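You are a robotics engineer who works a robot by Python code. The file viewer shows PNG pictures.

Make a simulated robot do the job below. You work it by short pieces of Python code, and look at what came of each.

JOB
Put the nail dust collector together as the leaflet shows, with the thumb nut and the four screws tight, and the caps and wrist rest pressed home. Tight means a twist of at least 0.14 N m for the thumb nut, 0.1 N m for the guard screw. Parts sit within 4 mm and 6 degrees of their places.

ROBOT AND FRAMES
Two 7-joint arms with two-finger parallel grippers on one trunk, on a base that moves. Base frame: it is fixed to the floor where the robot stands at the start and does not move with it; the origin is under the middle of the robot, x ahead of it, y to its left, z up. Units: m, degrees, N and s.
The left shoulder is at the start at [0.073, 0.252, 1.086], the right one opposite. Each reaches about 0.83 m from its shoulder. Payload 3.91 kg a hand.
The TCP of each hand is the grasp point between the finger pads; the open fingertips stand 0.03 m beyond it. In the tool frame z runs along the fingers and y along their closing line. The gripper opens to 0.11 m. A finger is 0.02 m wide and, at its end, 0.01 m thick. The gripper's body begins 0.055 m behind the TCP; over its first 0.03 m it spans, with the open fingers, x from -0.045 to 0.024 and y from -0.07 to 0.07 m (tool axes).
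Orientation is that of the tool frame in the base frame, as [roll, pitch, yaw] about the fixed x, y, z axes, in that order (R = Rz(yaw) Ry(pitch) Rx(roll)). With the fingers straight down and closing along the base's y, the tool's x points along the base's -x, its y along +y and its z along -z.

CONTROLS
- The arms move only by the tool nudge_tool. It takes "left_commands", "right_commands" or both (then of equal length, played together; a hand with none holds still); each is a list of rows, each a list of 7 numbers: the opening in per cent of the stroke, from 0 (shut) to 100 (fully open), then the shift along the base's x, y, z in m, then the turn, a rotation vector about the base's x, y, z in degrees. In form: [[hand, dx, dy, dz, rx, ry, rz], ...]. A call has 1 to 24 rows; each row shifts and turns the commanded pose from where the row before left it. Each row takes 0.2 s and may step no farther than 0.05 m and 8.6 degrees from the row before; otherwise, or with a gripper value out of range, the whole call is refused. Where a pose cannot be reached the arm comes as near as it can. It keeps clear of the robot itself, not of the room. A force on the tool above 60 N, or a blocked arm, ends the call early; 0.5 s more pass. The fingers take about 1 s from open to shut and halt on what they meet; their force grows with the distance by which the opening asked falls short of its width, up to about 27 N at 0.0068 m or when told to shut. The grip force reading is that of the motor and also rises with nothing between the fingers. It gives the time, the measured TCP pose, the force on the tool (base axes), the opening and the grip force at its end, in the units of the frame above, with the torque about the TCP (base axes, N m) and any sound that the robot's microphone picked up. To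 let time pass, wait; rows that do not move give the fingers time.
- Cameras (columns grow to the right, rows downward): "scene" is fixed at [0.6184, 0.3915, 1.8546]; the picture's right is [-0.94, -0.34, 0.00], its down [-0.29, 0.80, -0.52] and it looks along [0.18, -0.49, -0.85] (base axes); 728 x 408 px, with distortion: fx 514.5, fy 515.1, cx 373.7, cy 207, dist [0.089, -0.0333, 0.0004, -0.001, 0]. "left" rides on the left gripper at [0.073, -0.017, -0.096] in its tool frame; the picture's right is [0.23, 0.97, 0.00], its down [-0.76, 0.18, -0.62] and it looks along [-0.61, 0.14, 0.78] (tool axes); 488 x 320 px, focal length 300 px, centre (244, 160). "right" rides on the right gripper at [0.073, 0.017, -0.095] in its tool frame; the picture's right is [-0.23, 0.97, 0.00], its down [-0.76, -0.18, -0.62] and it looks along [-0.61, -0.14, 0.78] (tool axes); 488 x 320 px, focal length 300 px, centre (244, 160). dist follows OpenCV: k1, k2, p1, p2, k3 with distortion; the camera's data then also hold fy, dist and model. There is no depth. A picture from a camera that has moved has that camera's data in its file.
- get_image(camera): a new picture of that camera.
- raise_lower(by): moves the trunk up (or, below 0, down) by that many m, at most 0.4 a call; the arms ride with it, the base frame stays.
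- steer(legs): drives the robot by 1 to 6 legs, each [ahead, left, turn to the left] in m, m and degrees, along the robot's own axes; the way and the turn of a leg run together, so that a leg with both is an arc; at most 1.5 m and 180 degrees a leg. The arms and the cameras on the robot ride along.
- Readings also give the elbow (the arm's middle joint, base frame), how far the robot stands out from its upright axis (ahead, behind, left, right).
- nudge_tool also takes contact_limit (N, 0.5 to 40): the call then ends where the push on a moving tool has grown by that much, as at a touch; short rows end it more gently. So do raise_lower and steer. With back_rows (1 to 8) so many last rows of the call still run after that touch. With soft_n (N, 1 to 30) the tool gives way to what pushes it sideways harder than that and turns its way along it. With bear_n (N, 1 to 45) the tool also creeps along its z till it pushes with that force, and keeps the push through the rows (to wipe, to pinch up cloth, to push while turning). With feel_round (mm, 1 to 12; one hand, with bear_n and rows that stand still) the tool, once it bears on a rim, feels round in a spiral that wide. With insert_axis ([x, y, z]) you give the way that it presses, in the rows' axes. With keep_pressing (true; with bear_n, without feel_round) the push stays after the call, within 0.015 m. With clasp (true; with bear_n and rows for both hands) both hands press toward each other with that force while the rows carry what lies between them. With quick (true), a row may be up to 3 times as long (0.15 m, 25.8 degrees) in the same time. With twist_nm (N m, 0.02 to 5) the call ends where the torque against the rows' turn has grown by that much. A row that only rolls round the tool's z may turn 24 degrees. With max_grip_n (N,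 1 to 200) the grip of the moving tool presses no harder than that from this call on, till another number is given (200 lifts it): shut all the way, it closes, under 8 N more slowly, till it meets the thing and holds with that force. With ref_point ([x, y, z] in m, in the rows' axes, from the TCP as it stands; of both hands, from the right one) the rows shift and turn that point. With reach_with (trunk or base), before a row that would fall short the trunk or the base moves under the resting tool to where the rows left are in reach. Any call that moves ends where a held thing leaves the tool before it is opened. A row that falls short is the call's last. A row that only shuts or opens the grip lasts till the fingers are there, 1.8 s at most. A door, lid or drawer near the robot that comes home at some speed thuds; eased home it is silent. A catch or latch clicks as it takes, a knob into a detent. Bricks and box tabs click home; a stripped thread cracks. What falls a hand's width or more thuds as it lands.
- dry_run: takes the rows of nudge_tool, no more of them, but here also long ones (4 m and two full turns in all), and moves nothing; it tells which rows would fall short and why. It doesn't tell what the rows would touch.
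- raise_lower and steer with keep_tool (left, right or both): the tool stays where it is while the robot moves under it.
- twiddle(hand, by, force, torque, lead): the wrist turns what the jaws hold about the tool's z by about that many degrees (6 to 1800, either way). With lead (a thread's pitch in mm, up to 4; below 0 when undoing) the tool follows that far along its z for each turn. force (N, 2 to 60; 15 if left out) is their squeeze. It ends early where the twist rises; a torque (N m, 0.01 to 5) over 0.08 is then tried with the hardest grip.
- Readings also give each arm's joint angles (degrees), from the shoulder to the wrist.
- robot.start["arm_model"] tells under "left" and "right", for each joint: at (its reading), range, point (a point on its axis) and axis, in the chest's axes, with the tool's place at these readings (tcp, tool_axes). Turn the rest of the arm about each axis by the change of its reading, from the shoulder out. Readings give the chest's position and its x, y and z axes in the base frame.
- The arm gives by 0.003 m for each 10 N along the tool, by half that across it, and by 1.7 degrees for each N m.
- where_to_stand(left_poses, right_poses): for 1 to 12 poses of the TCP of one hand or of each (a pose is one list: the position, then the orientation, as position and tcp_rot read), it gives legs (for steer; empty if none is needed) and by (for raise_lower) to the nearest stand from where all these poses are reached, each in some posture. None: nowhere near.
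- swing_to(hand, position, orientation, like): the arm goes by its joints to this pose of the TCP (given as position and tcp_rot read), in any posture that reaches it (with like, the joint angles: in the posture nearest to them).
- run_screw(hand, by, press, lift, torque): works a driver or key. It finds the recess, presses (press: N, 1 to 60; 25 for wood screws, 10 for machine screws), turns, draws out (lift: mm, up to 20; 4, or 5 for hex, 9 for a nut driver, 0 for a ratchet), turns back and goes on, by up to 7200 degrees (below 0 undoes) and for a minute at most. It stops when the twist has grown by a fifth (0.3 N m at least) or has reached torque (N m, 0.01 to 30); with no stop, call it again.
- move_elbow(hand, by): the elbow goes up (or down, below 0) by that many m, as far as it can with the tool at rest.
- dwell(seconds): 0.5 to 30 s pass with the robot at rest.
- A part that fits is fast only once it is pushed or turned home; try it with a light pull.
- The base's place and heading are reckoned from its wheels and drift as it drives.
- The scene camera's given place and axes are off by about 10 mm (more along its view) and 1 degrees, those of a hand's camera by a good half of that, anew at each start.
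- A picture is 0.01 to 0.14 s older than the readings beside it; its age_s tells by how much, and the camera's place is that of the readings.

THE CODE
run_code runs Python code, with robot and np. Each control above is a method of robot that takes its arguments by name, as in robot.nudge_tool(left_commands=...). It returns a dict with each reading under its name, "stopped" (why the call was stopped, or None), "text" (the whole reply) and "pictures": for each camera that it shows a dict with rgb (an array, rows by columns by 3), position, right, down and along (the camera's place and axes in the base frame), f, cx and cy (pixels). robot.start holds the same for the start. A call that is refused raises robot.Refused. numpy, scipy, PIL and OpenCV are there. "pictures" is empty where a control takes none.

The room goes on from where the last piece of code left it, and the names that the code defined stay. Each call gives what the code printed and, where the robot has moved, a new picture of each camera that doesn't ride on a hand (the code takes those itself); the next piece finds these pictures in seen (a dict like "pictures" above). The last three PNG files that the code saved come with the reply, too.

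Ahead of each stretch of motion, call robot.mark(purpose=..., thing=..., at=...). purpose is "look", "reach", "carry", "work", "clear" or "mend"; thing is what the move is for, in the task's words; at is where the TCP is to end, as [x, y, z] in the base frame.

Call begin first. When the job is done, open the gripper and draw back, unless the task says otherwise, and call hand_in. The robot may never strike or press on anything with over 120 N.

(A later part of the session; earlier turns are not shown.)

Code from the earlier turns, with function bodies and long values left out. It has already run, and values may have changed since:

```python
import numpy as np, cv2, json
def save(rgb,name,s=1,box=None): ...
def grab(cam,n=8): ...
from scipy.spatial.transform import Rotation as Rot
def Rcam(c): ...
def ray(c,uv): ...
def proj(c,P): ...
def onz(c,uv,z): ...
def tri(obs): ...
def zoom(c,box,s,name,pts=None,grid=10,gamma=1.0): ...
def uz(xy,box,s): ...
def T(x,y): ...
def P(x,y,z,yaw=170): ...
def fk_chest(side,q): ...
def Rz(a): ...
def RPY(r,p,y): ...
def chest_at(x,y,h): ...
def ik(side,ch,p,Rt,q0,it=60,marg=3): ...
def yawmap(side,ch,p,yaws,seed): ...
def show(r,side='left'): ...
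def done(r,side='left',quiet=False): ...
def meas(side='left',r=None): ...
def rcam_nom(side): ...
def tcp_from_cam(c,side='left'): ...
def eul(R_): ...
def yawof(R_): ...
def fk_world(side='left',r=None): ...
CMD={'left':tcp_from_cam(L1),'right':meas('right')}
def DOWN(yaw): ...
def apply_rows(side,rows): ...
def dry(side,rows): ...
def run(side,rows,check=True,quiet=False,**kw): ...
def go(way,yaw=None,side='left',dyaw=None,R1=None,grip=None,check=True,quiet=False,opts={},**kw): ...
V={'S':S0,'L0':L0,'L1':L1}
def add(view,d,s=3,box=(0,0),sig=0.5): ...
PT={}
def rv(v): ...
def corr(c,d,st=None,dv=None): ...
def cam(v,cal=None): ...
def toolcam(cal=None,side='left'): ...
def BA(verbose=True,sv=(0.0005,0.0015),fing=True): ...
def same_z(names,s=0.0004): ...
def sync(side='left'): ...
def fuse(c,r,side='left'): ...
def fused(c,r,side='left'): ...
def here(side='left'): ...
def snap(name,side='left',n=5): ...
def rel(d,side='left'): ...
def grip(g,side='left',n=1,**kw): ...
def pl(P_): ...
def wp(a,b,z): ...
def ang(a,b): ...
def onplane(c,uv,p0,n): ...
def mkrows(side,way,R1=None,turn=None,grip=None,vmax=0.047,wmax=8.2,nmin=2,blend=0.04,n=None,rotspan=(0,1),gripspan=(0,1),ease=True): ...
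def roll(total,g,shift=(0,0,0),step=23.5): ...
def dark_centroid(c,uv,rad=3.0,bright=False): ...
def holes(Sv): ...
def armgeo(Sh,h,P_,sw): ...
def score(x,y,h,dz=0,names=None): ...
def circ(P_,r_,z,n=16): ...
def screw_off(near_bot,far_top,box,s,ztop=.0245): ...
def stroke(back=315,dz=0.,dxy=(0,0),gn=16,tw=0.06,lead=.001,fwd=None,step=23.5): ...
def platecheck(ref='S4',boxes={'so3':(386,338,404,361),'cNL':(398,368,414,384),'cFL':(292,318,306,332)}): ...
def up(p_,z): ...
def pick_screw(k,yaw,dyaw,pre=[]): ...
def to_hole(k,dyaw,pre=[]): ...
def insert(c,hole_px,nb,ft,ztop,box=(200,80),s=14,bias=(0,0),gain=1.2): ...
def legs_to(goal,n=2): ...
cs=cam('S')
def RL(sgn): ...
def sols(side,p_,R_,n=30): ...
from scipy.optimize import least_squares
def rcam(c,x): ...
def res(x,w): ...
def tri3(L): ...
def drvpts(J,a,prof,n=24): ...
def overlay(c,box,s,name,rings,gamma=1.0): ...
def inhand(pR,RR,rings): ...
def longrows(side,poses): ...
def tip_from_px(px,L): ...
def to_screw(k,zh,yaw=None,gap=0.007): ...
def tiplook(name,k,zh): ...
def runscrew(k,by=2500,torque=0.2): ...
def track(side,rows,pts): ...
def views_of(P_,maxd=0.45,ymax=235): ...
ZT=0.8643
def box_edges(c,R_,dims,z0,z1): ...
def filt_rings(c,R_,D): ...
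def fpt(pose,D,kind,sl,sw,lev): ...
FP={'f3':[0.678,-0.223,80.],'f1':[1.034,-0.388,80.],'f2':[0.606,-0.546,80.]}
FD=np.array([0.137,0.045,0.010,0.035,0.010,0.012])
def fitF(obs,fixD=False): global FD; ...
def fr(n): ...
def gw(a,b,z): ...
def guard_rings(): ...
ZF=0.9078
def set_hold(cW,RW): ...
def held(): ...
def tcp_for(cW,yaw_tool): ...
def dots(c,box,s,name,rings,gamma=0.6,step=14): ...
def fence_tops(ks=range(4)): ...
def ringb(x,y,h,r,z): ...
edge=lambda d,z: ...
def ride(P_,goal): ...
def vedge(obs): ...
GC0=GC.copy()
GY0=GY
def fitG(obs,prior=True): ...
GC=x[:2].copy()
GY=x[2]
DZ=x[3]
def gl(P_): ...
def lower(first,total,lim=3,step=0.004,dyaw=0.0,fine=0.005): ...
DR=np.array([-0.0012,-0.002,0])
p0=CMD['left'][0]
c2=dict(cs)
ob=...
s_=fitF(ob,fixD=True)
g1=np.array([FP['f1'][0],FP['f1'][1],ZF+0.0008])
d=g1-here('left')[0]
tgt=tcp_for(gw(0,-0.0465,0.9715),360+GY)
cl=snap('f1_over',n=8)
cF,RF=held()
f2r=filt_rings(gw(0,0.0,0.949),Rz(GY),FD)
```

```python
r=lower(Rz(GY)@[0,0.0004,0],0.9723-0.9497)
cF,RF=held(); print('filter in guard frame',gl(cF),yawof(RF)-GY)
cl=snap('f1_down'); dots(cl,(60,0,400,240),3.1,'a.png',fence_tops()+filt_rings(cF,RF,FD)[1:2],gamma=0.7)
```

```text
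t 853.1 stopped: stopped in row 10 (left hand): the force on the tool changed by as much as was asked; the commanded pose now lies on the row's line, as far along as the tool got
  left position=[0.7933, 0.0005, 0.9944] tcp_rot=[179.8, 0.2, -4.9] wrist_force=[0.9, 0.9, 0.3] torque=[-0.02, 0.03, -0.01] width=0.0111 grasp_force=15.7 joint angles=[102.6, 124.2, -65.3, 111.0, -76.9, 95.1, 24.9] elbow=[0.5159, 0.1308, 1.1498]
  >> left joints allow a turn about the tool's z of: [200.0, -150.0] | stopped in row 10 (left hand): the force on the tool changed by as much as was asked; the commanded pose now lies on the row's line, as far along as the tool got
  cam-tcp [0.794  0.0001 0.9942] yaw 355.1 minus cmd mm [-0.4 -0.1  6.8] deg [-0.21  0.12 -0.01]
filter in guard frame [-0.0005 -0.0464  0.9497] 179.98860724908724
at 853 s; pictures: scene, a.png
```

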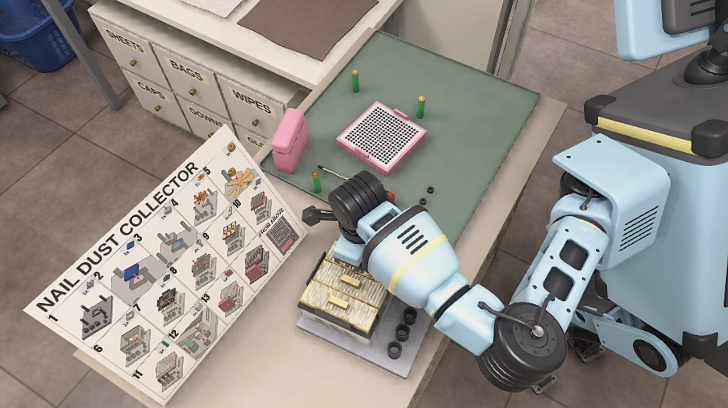

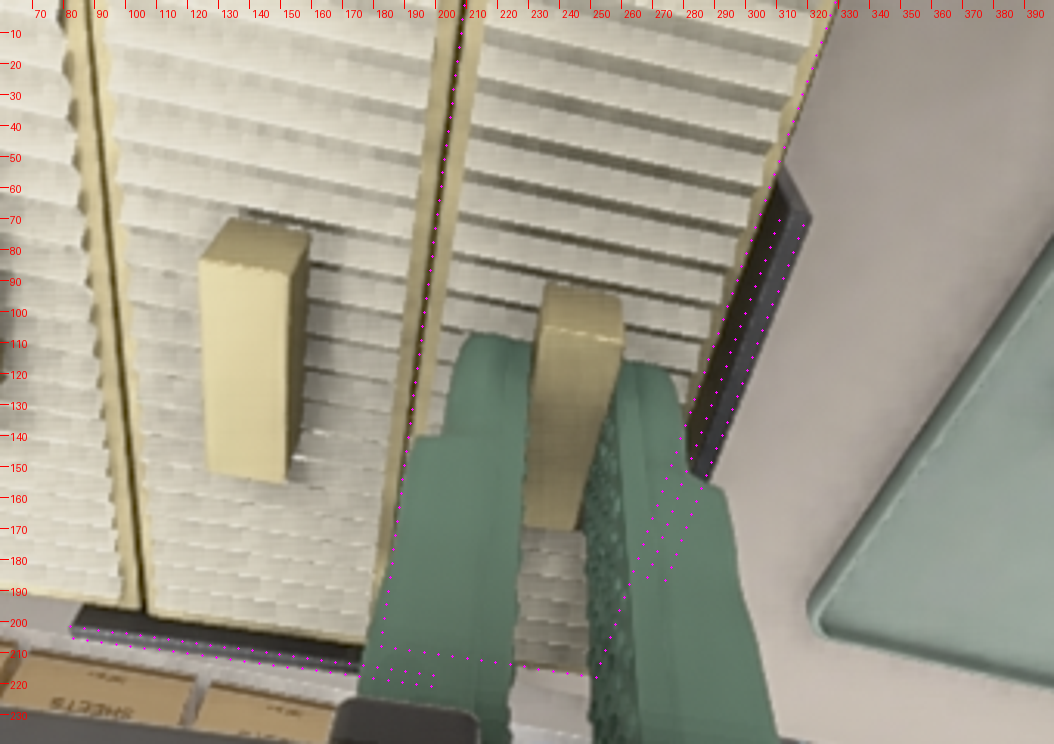

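```python
zoom(cam(V['l_back']),(325,100,465,275),6,'a.png',grid=10)
zoom(cam(V['L33']),(0,40,200,250),5,'b.png',grid=10)
V['S10']=grab('scene',16); c2=dict(cs); c2['rgb']=V['S10']['rgb']; zoom(c2,(330,95,432,180),10,'c.png',grid=5)
```

```text
at 853 s; pictures: a.png, b.png, c.png
```

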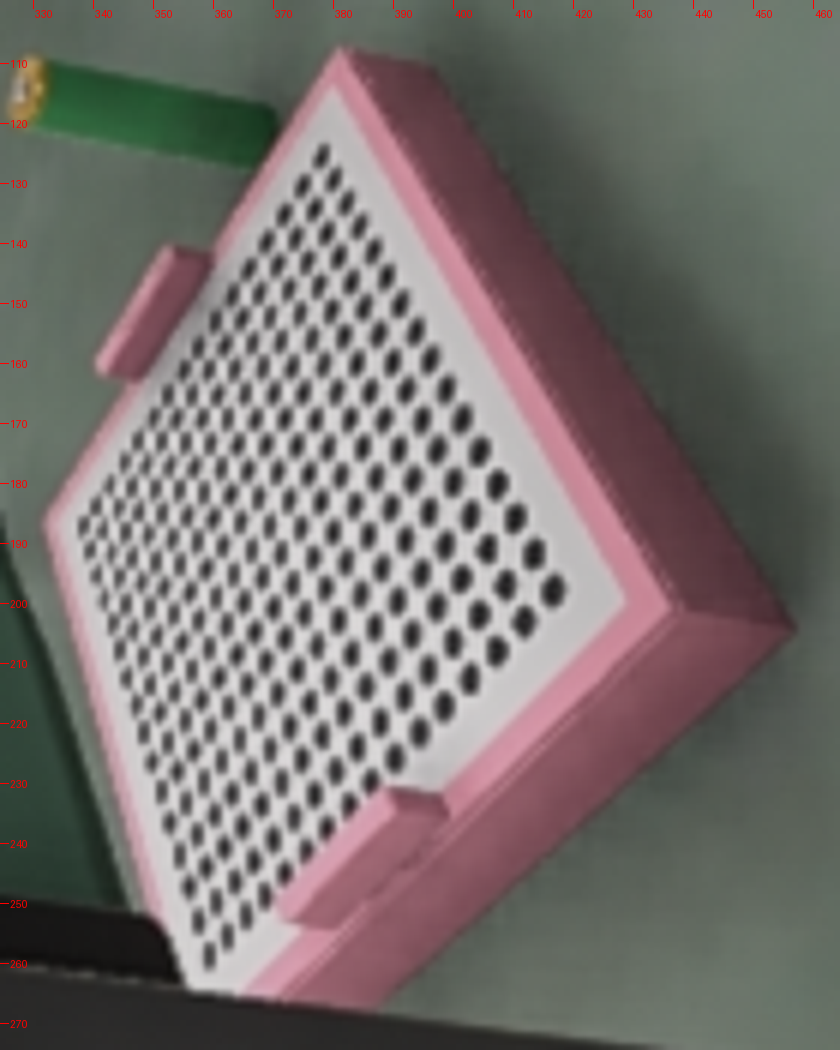

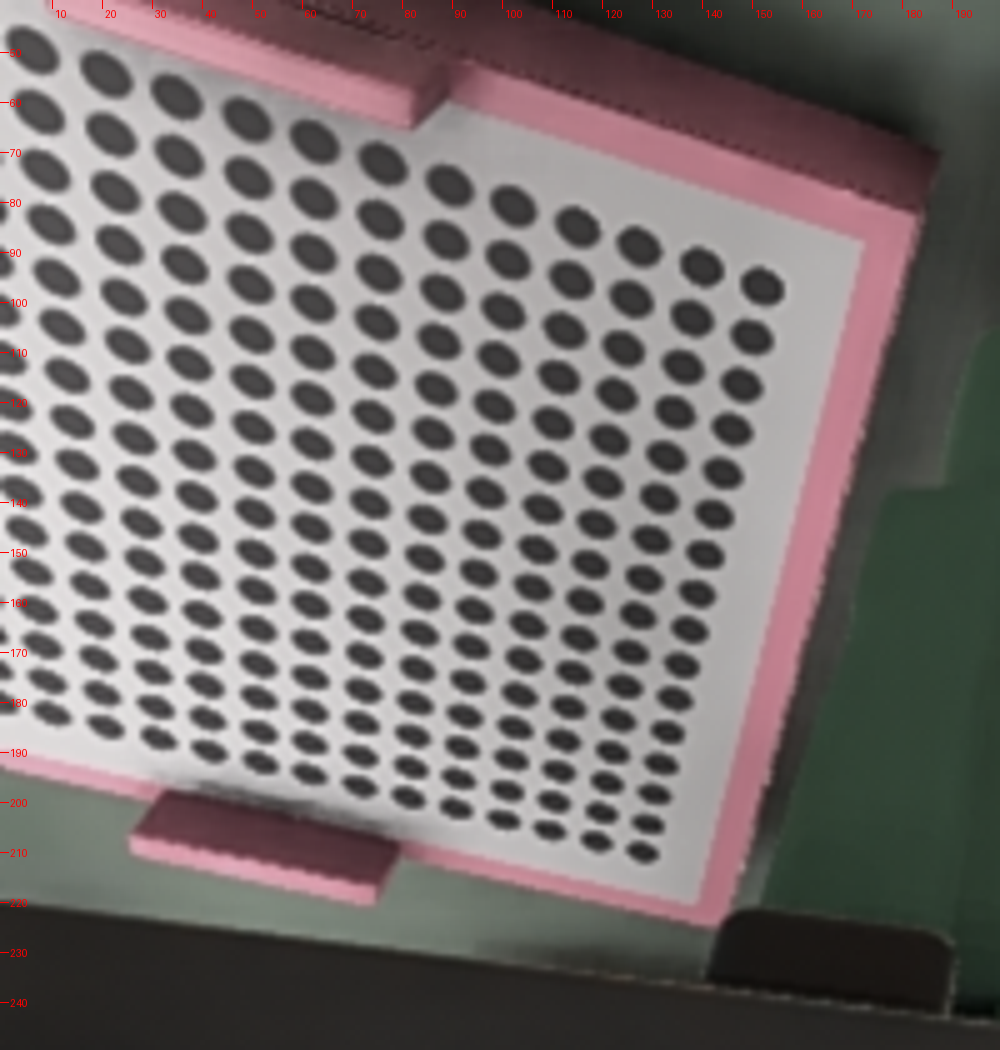

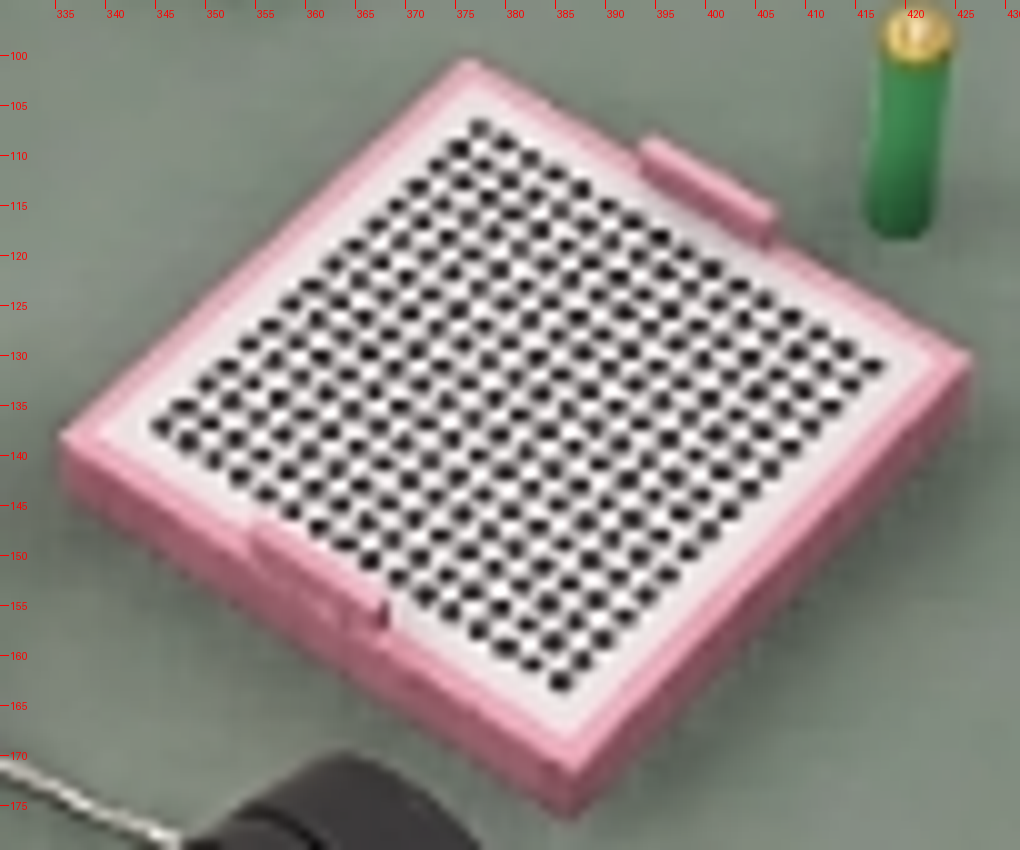

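```python
GRP=np.array([0.885,-0.363,-18.7]); GD=np.array([0.078,0.021,0.02,0.005,0.009])  # half size, height, tab half length, tab thickness, tab height
def grpt(pose,D,spec,z0=ZT):
    kind,a,b,lev=spec[:4]
    if kind=='c': v=[a*D[0],b*D[0],lev*D[1]]
    else: v=[a*D[2],b*(D[0]-(D[3] if spec[4]=='in' else 0)),D[1]+lev*D[4]]
    return np.array([pose[0],pose[1],z0])+Rz(pose[2])@np.array(v)
cb=cam(V['l_back'])
GOB=[(cb,('c',-1,-1,1),(381.3,107)),(cb,('c',-1,1,1),(437,201)),(cb,('c',1,-1,1),(331.5,186)),(cb,('c',-1,-1,0),(395.5,110.3)),(cb,('c',-1,1,0),(457.3,204.5)),
(cb,('t',-1,1,1,'in'),(389.3,230.5)),(cb,('t',-1,1,1,'out'),(391,235)),(cb,('t',-1,1,0,'out'),(399.3,236)),(cb,('t',1,1,1,'out'),(372,253)),
(cb,('t',-1,-1,1,'out'),(352.8,140.2)),(cb,('t',1,-1,1,'in'),(341.3,161.8)),(cb,('t',-1,-1,0,'in'),(360,143.5)),
(cs,('c',1,-1,1),(376.3,99.8)),(cs,('c',-1,-1,1),(427,130)),(cs,('c',-1,1,1),(386.5,171)),(cs,('c',1,1,1),(335.2,138)),(cs,('c',-1,1,0),(386.5,176.8))]
def fitGr(obs,fixD=False):
    global GRP,GD
    def res(x):
        D=GD if fixD else x[3:]
        return np.concatenate([proj(c_,grpt(x[:3],D,sp))[0]-px for c_,sp,px in obs]+[(x[3:]-GD)*10])
    s_=least_squares(res,np.r_[GRP,GD],x_scale=[.001,.001,1]+[.001]*5); GRP=s_.x[:3]
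    if not fixD: GD=s_.x[3:]
    print(GRP.round(4),(GD*1000).round(1),s_.fun[:-5].round(1))
fitGr(GOB)
def grille_rings(c,R_,D):
    out=box_edges(c,R_,(2*D[0],2*D[0]),0,D[1])
    for b in (1,-1): out+=box_edges(c+R_@[0,b*(D[0]-D[3]/2),0],R_,(2*D[2],D[3]),D[1],D[1]+D[4])
    return out
def grr(): return grille_rings(np.array([GRP[0],GRP[1],ZT]),Rz(GRP[2]),GD)
dots(cam(V['L33']),(0,30,200,240),5,'b.png',grr(),gamma=0.8); dots(cb,(325,100,465,275),6,'a.png',grr(),gamma=0.8)
```

```text
[  0.8849  -0.3647 -18.6568] [78.2 21.6 19.3  4.9 10.7] [-0.2 -0.  -0.7 -0.1  0.2  0.4  0.7 -0.2 -0.2 -0.1 -0.2  0.4 -0.3 -0.1  0.7  0.3  0.2  0.8 -0.1 -0.1  0.5 -0.   0.6  0.2  0.4 -0.4  0.3 -0.4  0.8  0.   0.6
 -0.4  0.6 -0.4]
at 853 s; pictures: b.png, a.png
```

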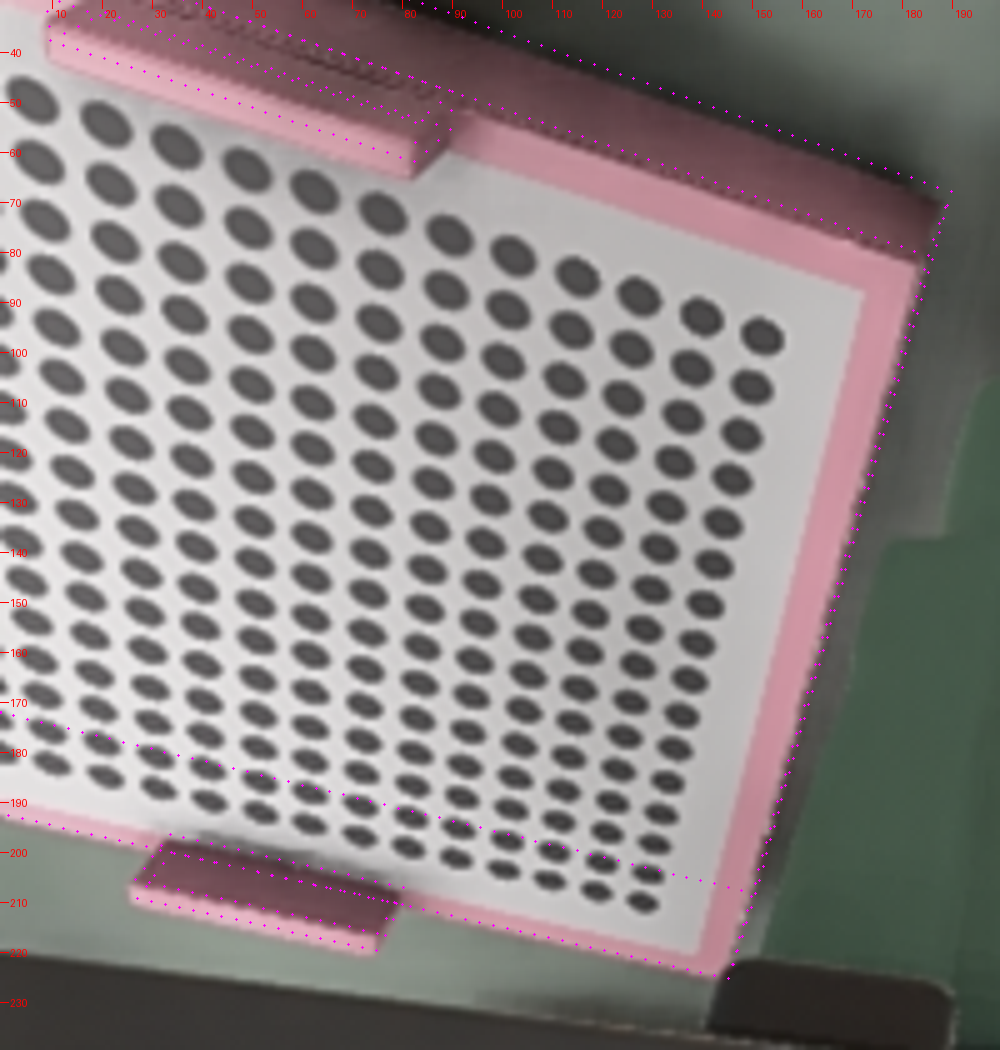

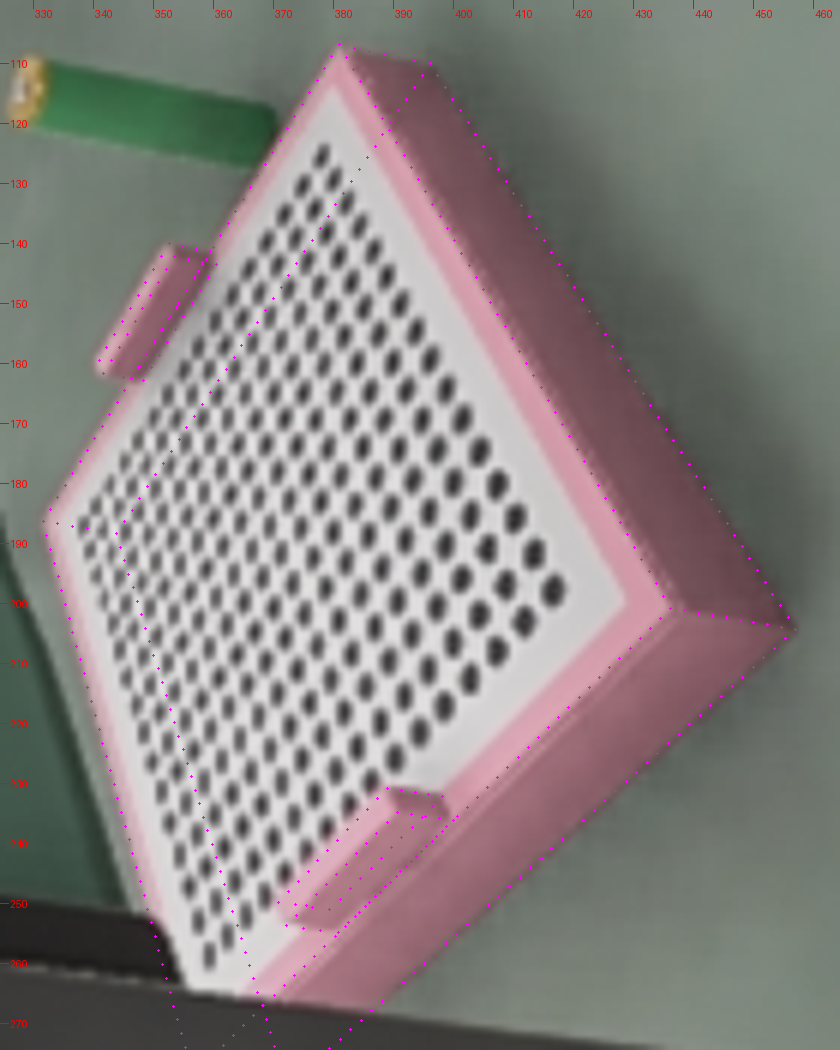

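```python
GRP=np.array([0.8852+DR[0],-0.3642+DR[1],-18.5]); GD=np.array([0.078,0.0215,0.0195,0.0055,0.0105])
def tabc(): return np.array([GRP[0],GRP[1],0])+Rz(GRP[2])@[0,-(GD[0]-GD[3]/2),0]
gt=np.array(up(tabc(),0.9170)); print(gt)
p0=CMD['left'][0]
robot.mark(purpose='clear',thing='filter (third)',at=[float(x) for x in up(p0,1.035)])
r=run('left',[[18.,0,0,0,0,0,0]],check=False,quiet=True)
robot.mark(purpose='reach',thing='grille',at=[float(x) for x in gt])
r=go([up(p0,1.035),up(gt,1.01),up(gt,0.945)],yaw=360+GRP[2],rotspan=(0.1,0.85),blend=0.045,grip=22)
cl=snap('gr_hov',n=8); dots(cl,(0,0,400,240),2.7,'a.png',grr(),gamma=0.9)
V['S11']=grab('scene',8); c2=dict(cs); c2['rgb']=V['S11']['rgb']; zoom(c2,(285,225,425,355),7,'b.png',grid=20)
```

```text
[ 0.8601 -0.4376  0.917 ]
t 857.0 stopped: None
  left position=[0.8595, -0.4357, 0.9452] tcp_rot=[-179.9, -0.1, -18.6] wrist_force=[-0.4, -0.2, -0.6] torque=[0.02, -0.01, 0.04] width=0.0243 grasp_force=0.1 joint angles=[117.1, 53.7, -77.4, 93.0, -91.7, 99.9, 60.5] elbow=[0.7743, -0.1438, 1.0857]
  >> left joints allow a turn about the tool's z of: [230.0, -110.0]
  cam-tcp [ 0.8603 -0.4358  0.9452] yaw 341.4 minus cmd mm [0.2 1.7 0.2] deg [ 0.06 -0.18 -0.08]
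at 857 s; pictures: scene, a.png, b.png
```

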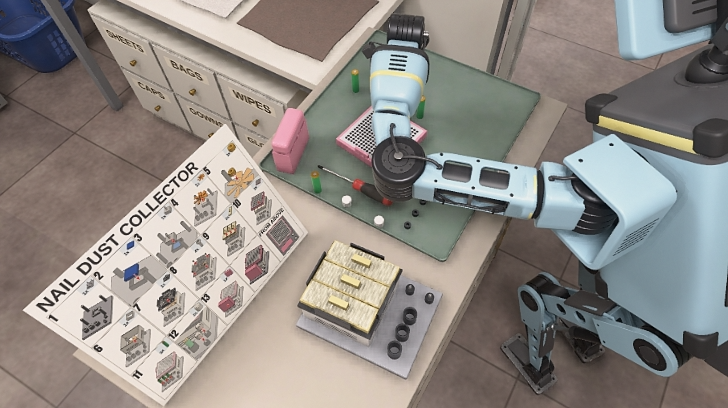

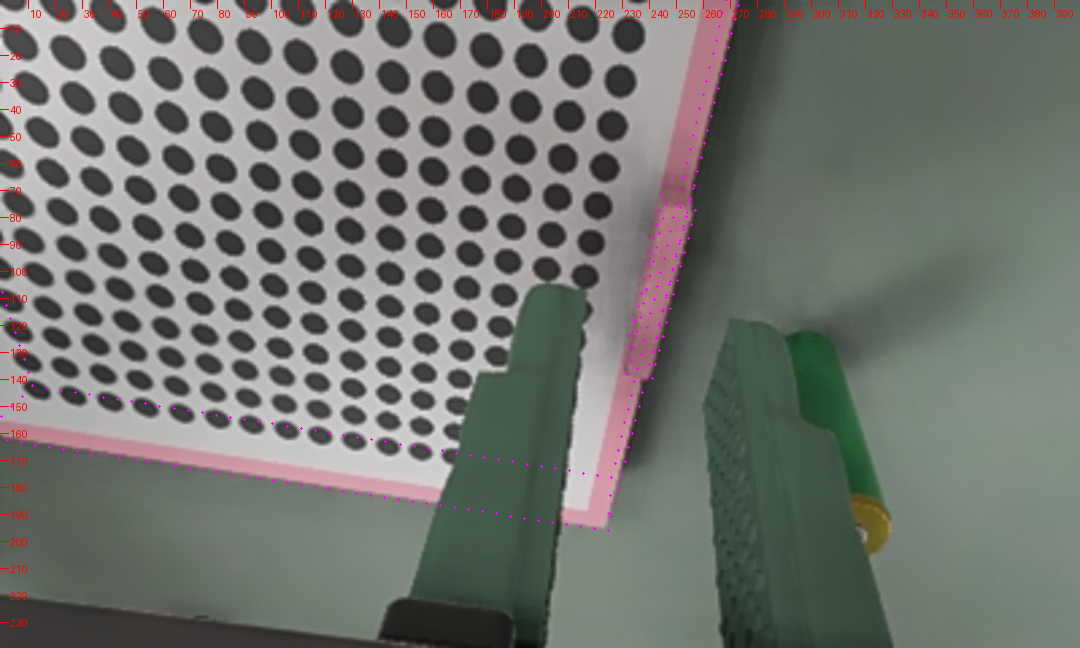

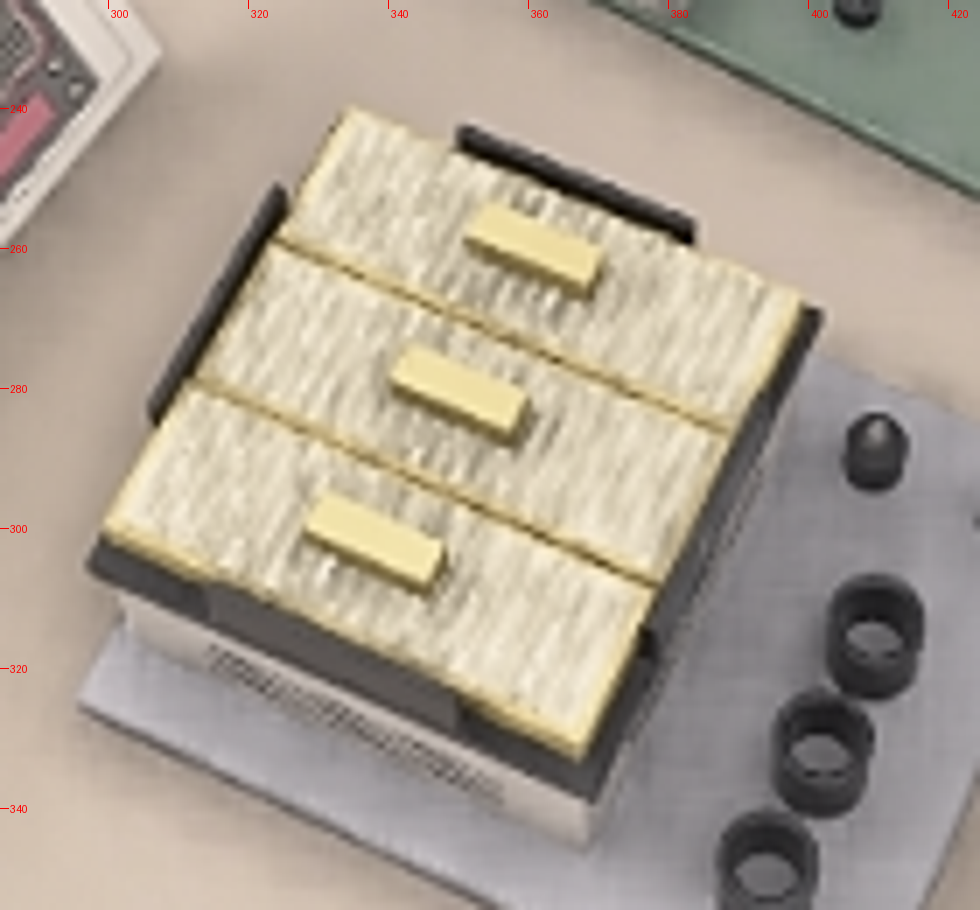

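```python
import cv2
def find_dots(c):
    g=np.clip(c['rgb'],0,255).astype(np.float32).mean(2)
    bg=cv2.morphologyEx(g,cv2.MORPH_CLOSE,cv2.getStructuringElement(cv2.MORPH_ELLIPSE,(23,23)))
    m=((g<0.62*bg)&(bg>90)).astype(np.uint8); n,lab,st,ce=cv2.connectedComponentsWithStats(m,connectivity=4); out=[]
    for i in range(1,n):
        x,y,w,h,a=st[i]
        if 12<a<330 and x>0 and y>0 and x+w<487 and a>0.5*w*h and w<24 and h<24: out.append(ce[i])
    return np.array(out)
def dotgrid(pitch): 
    k=(np.arange(16)-7.5)*pitch; return np.array([[a,b,GD[1]] for a in k for b in k])
def fit_grille(c,c0,R0,pitch,free6=True,fitpitch=False):
    D=find_dots(c); x=np.r_[np.zeros(6),pitch]
    def model(x): return (c0+x[:3])+dotgrid(x[6])@(Rot.from_rotvec(x[3:6]).as_matrix()@R0).T
    for thr in (4.5,3,1.5,1.0):
        q=proj(c,model(x)); dd=np.linalg.norm(D[:,None]-q[None],axis=2); j=dd.argmin(1); ok=dd.min(1)<thr
        def res(x): return np.r_[(proj(c,model(x)[j[ok]])-D[ok]).ravel(),(0 if fitpitch else 1e7)*(x[6]-pitch),(0 if free6 else 1e6)*x[2:5]]
        s_=least_squares(res,x,x_scale=[.001]*3+[.01]*3+[.0001]); x=s_.x
    print('dots',ok.sum(),'of',len(D),'rms %.2f'%np.sqrt(np.mean(s_.fun[:-4]**2)),'shift mm',(x[:3]*1000).round(2),'rot deg',np.degrees(x[3:6]).round(2),'pitch',round(x[6]*1000,3))
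    return c0+x[:3],Rot.from_rotvec(x[3:6]).as_matrix()@R0,x[6]
D=find_dots(cl); Wd=np.array([Rz(-GRP[2])@(onz(cl,p_,ZT+GD[1])-[GRP[0],GRP[1],0]) for p_ in D])
print(len(D),np.sort((Wd[:,1]*1000).round(0))[::12],np.sort((Wd[:,0]*1000).round(0))[::12])
```

```text
164 [-60. -52. -36. -28. -20. -20. -12.  -3.   4.  13.  21.  36.  44.  53.] [-60. -60. -52. -44. -36. -28. -20. -12.  -4.   4.  12.  20.  20.  36.]
at 857 s; pictures: none, as the robot has not moved
```

```python
cG,RG,pitch=fit_grille(cl,np.array([GRP[0],GRP[1],ZT]),Rz(GRP[2]),0.008,free6=False,fitpitch=True)
cG6,RG6,_=fit_grille(cl,cG,RG,0.008)
GRP=np.array([cG[0],cG[1],yawof(RG)-360]); print(GRP)
gt=np.array(up(tabc(),0.9172)); d=gt-here('left')[0]; print(d)
r=go([CMD['left'][0]+d*[1,1,0.4],CMD['left'][0]+d],vmax=0.012)
cl=snap('gr_low'); dots(cl,(120,0,360,240),4.4,'a.png',grr(),gamma=0.9)
cG6,RG6,_=fit_grille(cl,cG,RG,0.008); pL,RLL=here('left'); print('grille centre in tool',RLL.T@(cG6-pL))
```

```text
dots 161 of 164 rms 0.16 shift mm [0.3  0.13 0.  ] rot deg [ 0.    0.   -0.25] pitch 8.04
dots 161 of 164 rms 0.15 shift mm [ 0.18 -0.29  0.6 ] rot deg [ 0.13  0.11 -0.01] pitch 8.0
[  0.8843  -0.3661 -18.7465]
[-0.0002 -0.0015 -0.028 ]
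t 858.3 stopped: None
  left position=[0.8591, -0.4369, 0.9176] tcp_rot=[-179.9, -0.1, -18.6] wrist_force=[0.7, -0.7, -0.7] torque=[0.0, 0.02, 0.02] width=0.0243 grasp_force=0.1 joint angles=[114.2, 53.7, -78.2, 93.4, -93.5, 96.9, 60.7] elbow=[0.7733, -0.142, 1.0725]
  >> left joints allow a turn about the tool's z of: [230.0, -110.0]
  cam-tcp [ 0.8592 -0.4376  0.9168] yaw 341.4 minus cmd mm [-0.7  1.5 -0.1] deg [ 0.06 -0.16 -0.13]
dots 137 of 141 rms 0.15 shift mm [-0.18  0.43  0.43] rot deg [ 0.13  0.12 -0.02] pitch 8.0
grille centre in tool [ 0.0005 -0.076   0.0523]
at 858 s; pictures: scene, a.png
```

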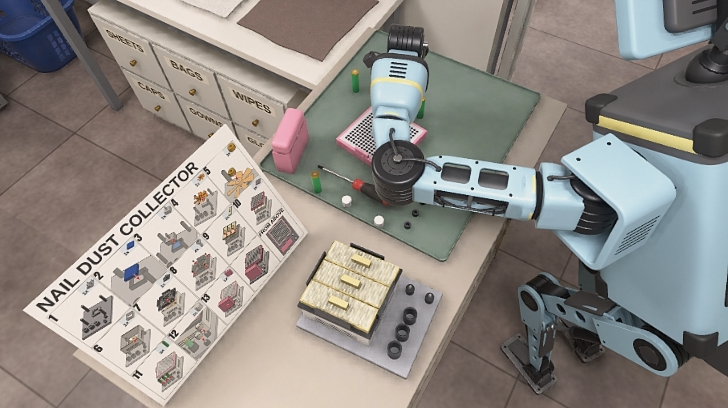

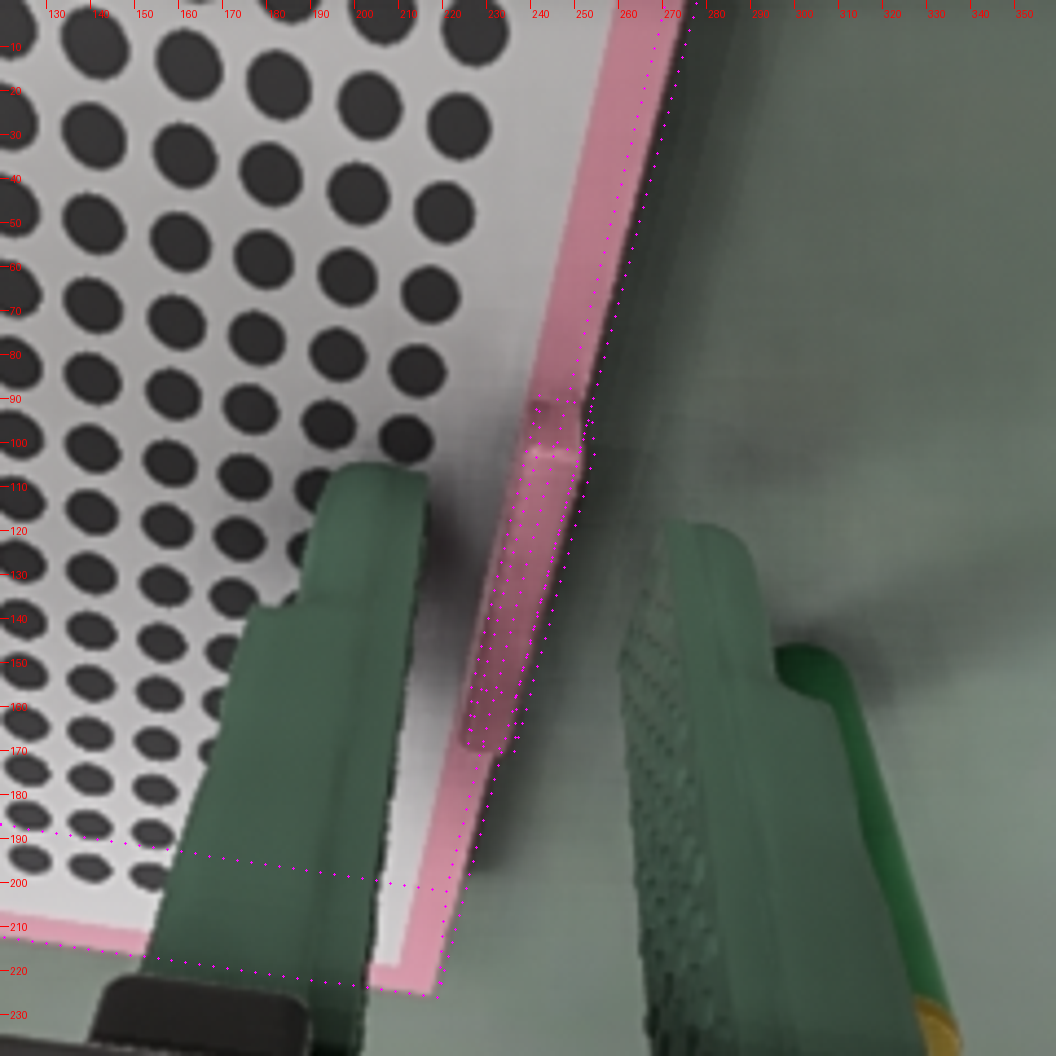

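```python
r=grip(0,n=2,max_grip_n=200)
cl=snap('gr_grip'); cG,RG,_=fit_grille(cl,cG6,RG6,0.008); HOLD=set_hold(cG,RG); print(HOLD[0],eul(HOLD[1]))
robot.mark(purpose='carry',thing='grille',at=[0.792,-0.029,1.01])
r=go([CMD['left'][0]+np.array([0,0,0.016])],vmax=0.006)
cl=snap('gr_lift'); cG,RG,_=fit_grille(cl,*held(),0.008); H2=set_hold(cG,RG); print(H2[0],eul(H2[1]))
dots(cl,(0,0,400,240),2.7,'a.png',grille_rings(cG,RG,GD),gamma=0.9)
```

```text
t 859.3 stopped: None
  left position=[0.8591, -0.4368, 0.9176] tcp_rot=[-179.9, -0.2, -18.6] wrist_force=[-0.3, 0.6, 0.7] torque=[-0.08, -0.05, 0.02] width=0.0055 grasp_force=27.5 joint angles=[114.2, 53.7, -78.2, 93.4, -93.5, 96.9, 60.7] elbow=[0.7733, -0.142, 1.0725]
  >> left joints allow a turn about the tool's z of: [230.0, -110.0]
  cam-tcp [ 0.8592 -0.4375  0.9169] yaw 341.4 minus cmd mm [-0.7  1.6 -0.1] deg [ 0.05 -0.21 -0.13]
dots 155 of 158 rms 0.15 shift mm [-0.14 -1.41  0.32] rot deg [-0.02 -0.    0.03] pitch 8.0
[ 0.0008 -0.0746  0.052 ] [179.9469  -0.3291   0.1084]
t 860.5 stopped: None
  left position=[0.8592, -0.4372, 0.9314] tcp_rot=[180.0, -0.2, -18.7] wrist_force=[-0.3, -0.2, -0.8] torque=[-0.07, 0.01, 0.02] width=0.0055 grasp_force=26.9 joint angles=[115.5, 53.6, -77.4, 93.3, -92.6, 98.6, 60.7] elbow=[0.7715, -0.1436, 1.0765]
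  >> left joints allow a turn about the tool's z of: [230.0, -110.0]
  cam-tcp [ 0.8592 -0.4376  0.9318] yaw 341.4 minus cmd mm [-0.8  1.5 -1.1] deg [-0.1  -0.17 -0.13]
dots 155 of 158 rms 0.15 shift mm [-0.03 -0.01 -0.06] rot deg [-0.04  0.02  0.01] pitch 8.0
[ 0.0008 -0.0745  0.052 ] [179.9028  -0.3304   0.0976]
at 860 s; pictures: scene, a.png
```

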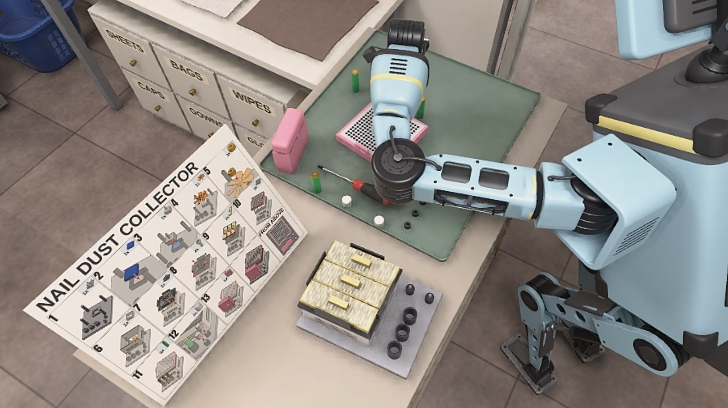

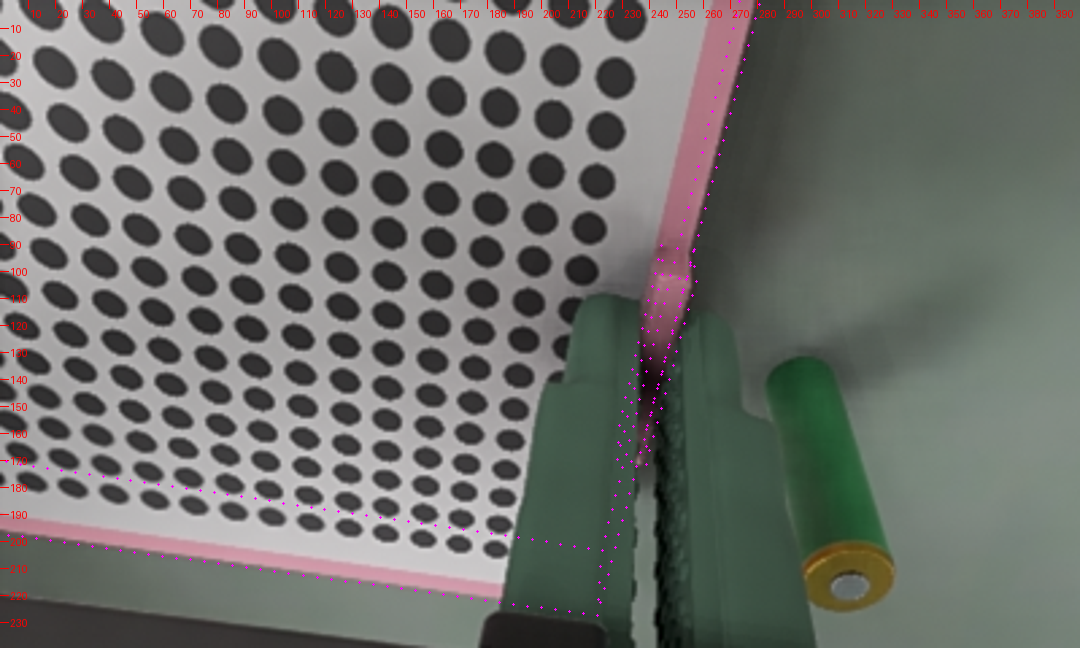

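```python
HOLD=H2
def pose_for(cW,RW):
    Rt=RW@HOLD[1].T; return np.array(cW)-Rt@HOLD[0],Rt
tgt,Rt=pose_for(gw(0,0,0.9705),Rz(GY)); print(tgt,eul(Rt))
p0=CMD['left'][0]
robot.mark(purpose='carry',thing='grille',at=[float(x) for x in up(tgt,1.008)])
r=go([up(p0,1.04),up(tgt,1.043),tgt],R1=Rt,rotspan=(0.15,0.85),blend=0.05,vmax=0.035)
cl=snap('gr_over',n=8); cG,RG,_=fit_grille(cl,*held(),0.008); print(gl(cG),eul(Rz(-GY)@RG))
def m2c(P_):  # map -> current frame, by the guard's fit
    return np.r_[GC,DZ]+Rz(GY-GY0)@(np.array(P_)-np.r_[GC0,0])
feat=np.array([m2c(PT[k]) for k in ('pin1','pin2','so1','so2','so3','cNR','cFR')])
zoom(cl,(0,0,488,320),2.2,'a.png',pts=proj(cl,feat),grid=50)
V['S12']=grab('scene',8); c2=dict(cs); c2['rgb']=V['S12']['rgb']; zoom(c2,(285,225,425,355),7,'b.png',grid=20)
```

```text
[ 0.7913 -0.0279  1.0224] [-179.9034   -0.3305   -4.7613]
t 864.6 stopped: None
  left position=[0.7917, -0.0247, 1.0214] tcp_rot=[-180.0, -0.4, -5.0] wrist_force=[0.2, 0.3, -0.9] torque=[-0.07, 0.01, -0.02] width=0.0055 grasp_force=27.2 joint angles=[104.7, 121.0, -59.6, 112.8, -76.0, 101.6, 30.7] elbow=[0.5307, 0.1247, 1.1391]
  >> left joints allow a turn about the tool's z of: [200.0, -160.0]
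  cam-tcp [ 0.7916 -0.0264  1.0212] yaw 355.1 minus cmd mm [ 0.3  1.6 -1.2] deg [-0.09 -0.03 -0.17]
dots 155 of 162 rms 0.16 shift mm [-0.01 -0.1  -0.29] rot deg [-0.19  0.02  0.01] pitch 8.0
[0.0004 0.0014 0.9689] [-0.283  -0.0373 -0.1616]
at 865 s; pictures: scene, a.png, b.png
```

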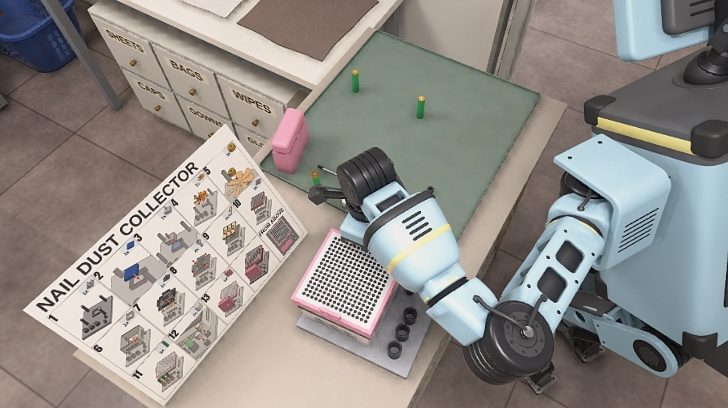

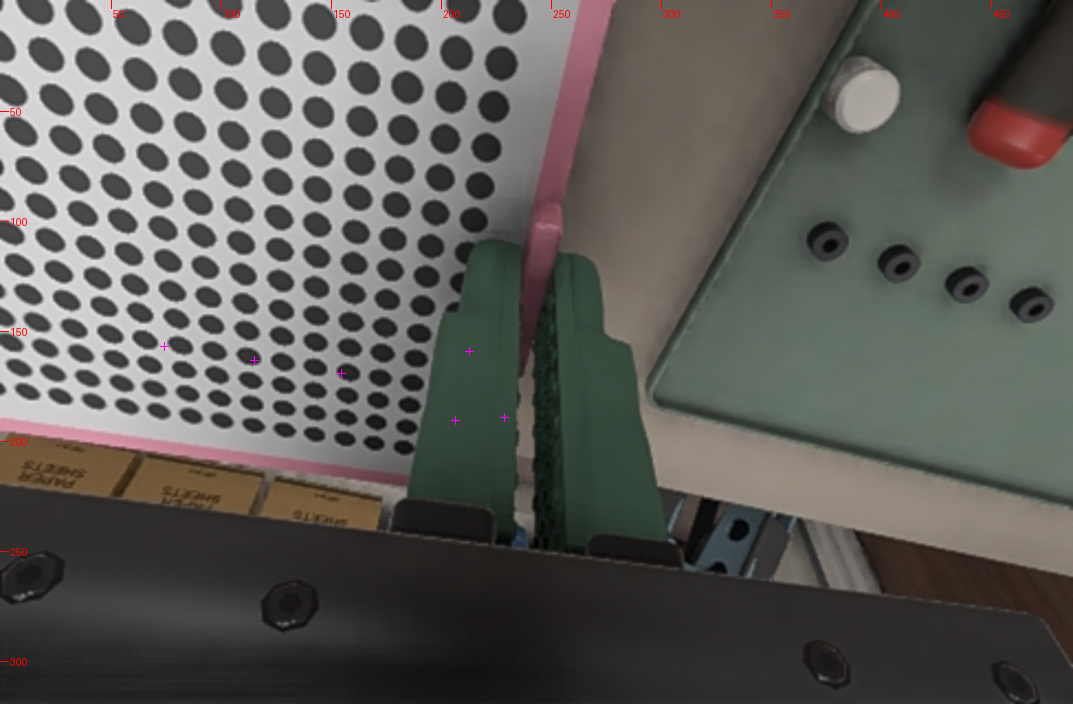

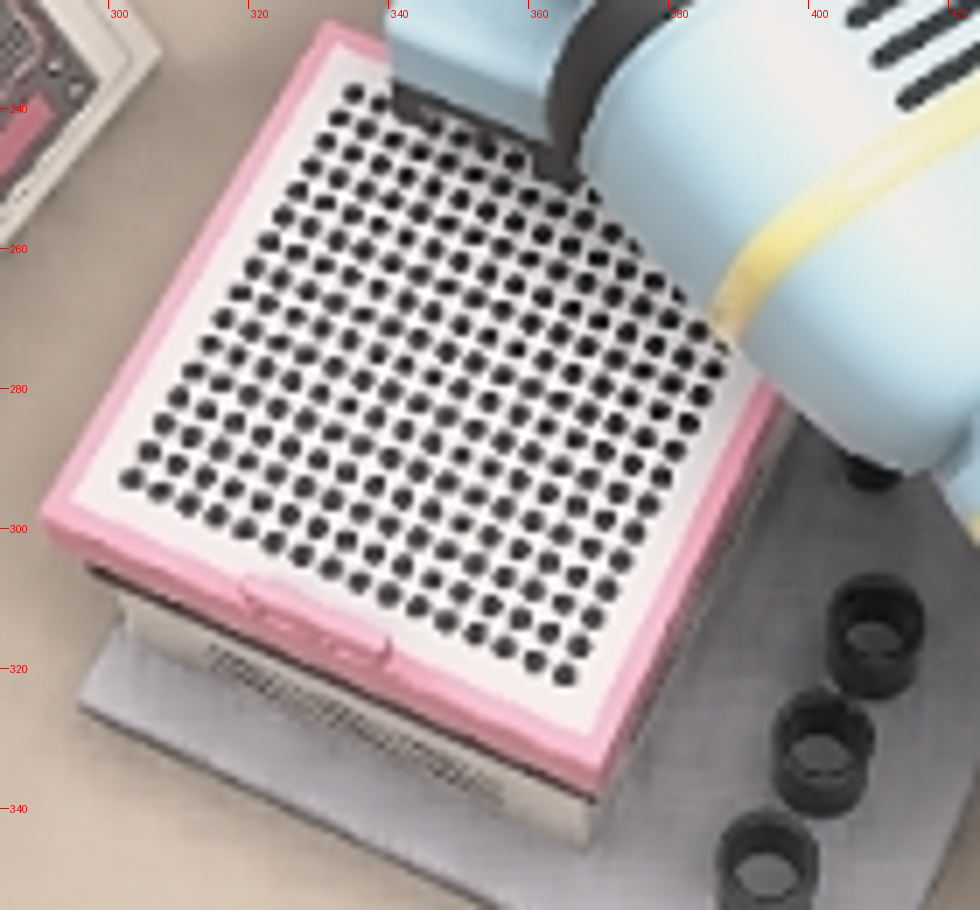

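```python
V['S12']=grab('scene',16); c2=dict(cs); c2['rgb']=V['S12']['rgb']
g=np.clip(c2['rgb'],0,255).astype(np.float32).mean(2)
from scipy.ndimage import map_coordinates, gaussian_filter
gs=gaussian_filter(g,0.6)
def dotscore(x,y,yaw,z,sel=None):
    Pw=np.array([x,y,z])+dotgrid(0.008)@Rz(yaw).T; q=proj(cs,Pw if sel is None else Pw[sel]); return map_coordinates(gs,q[:,::-1].T,order=3).mean()
sel=dotgrid(0.008)[:,1]>-0.03
from scipy.optimize import minimize
zb=cG[2]-DZ
s_=minimize(lambda v:dotscore(GC0[0]+v[0]/1000,GC0[1]+v[1]/1000,GY0+v[2],zb,sel),[0,1,0.2],method='Nelder-Mead',options=dict(initial_simplex=np.array([[0,1,.2],[1,1,.2],[0,2,.2],[0,1,.7]]))); print(s_.x,s_.fun)
c3=dict(cs); c3['rgb']=V['S11']['rgb']
rr=[]
for k in range(4):
    R_=Rz(GY0+90*k); rr.append(box_edges(np.r_[GC0,0]+R_@[0.07225,0,0],R_,(0.0035,0.0714),0.9423,0.9645)[1])
for b in (-0.0464,0.0,0.0463): rr.append(filt_rings(np.r_[GC0,0.9485]+Rz(GY0)@[0,b,0],Rz(GY0),FD)[7])
rr.append(np.array([np.r_[GC0,0.9423]+Rz(GY0)@[a*0.074,b*0.074,0] for a,b in ((1,1),(1,-1),(-1,-1),(-1,1))]))
dots(c3,(292,232,407,345),9,'a.png',rr,gamma=0.8,step=12)
```

```text
[-1.1188  3.1553  0.3809] 69.54314422607422
at 865 s; pictures: a.png
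```

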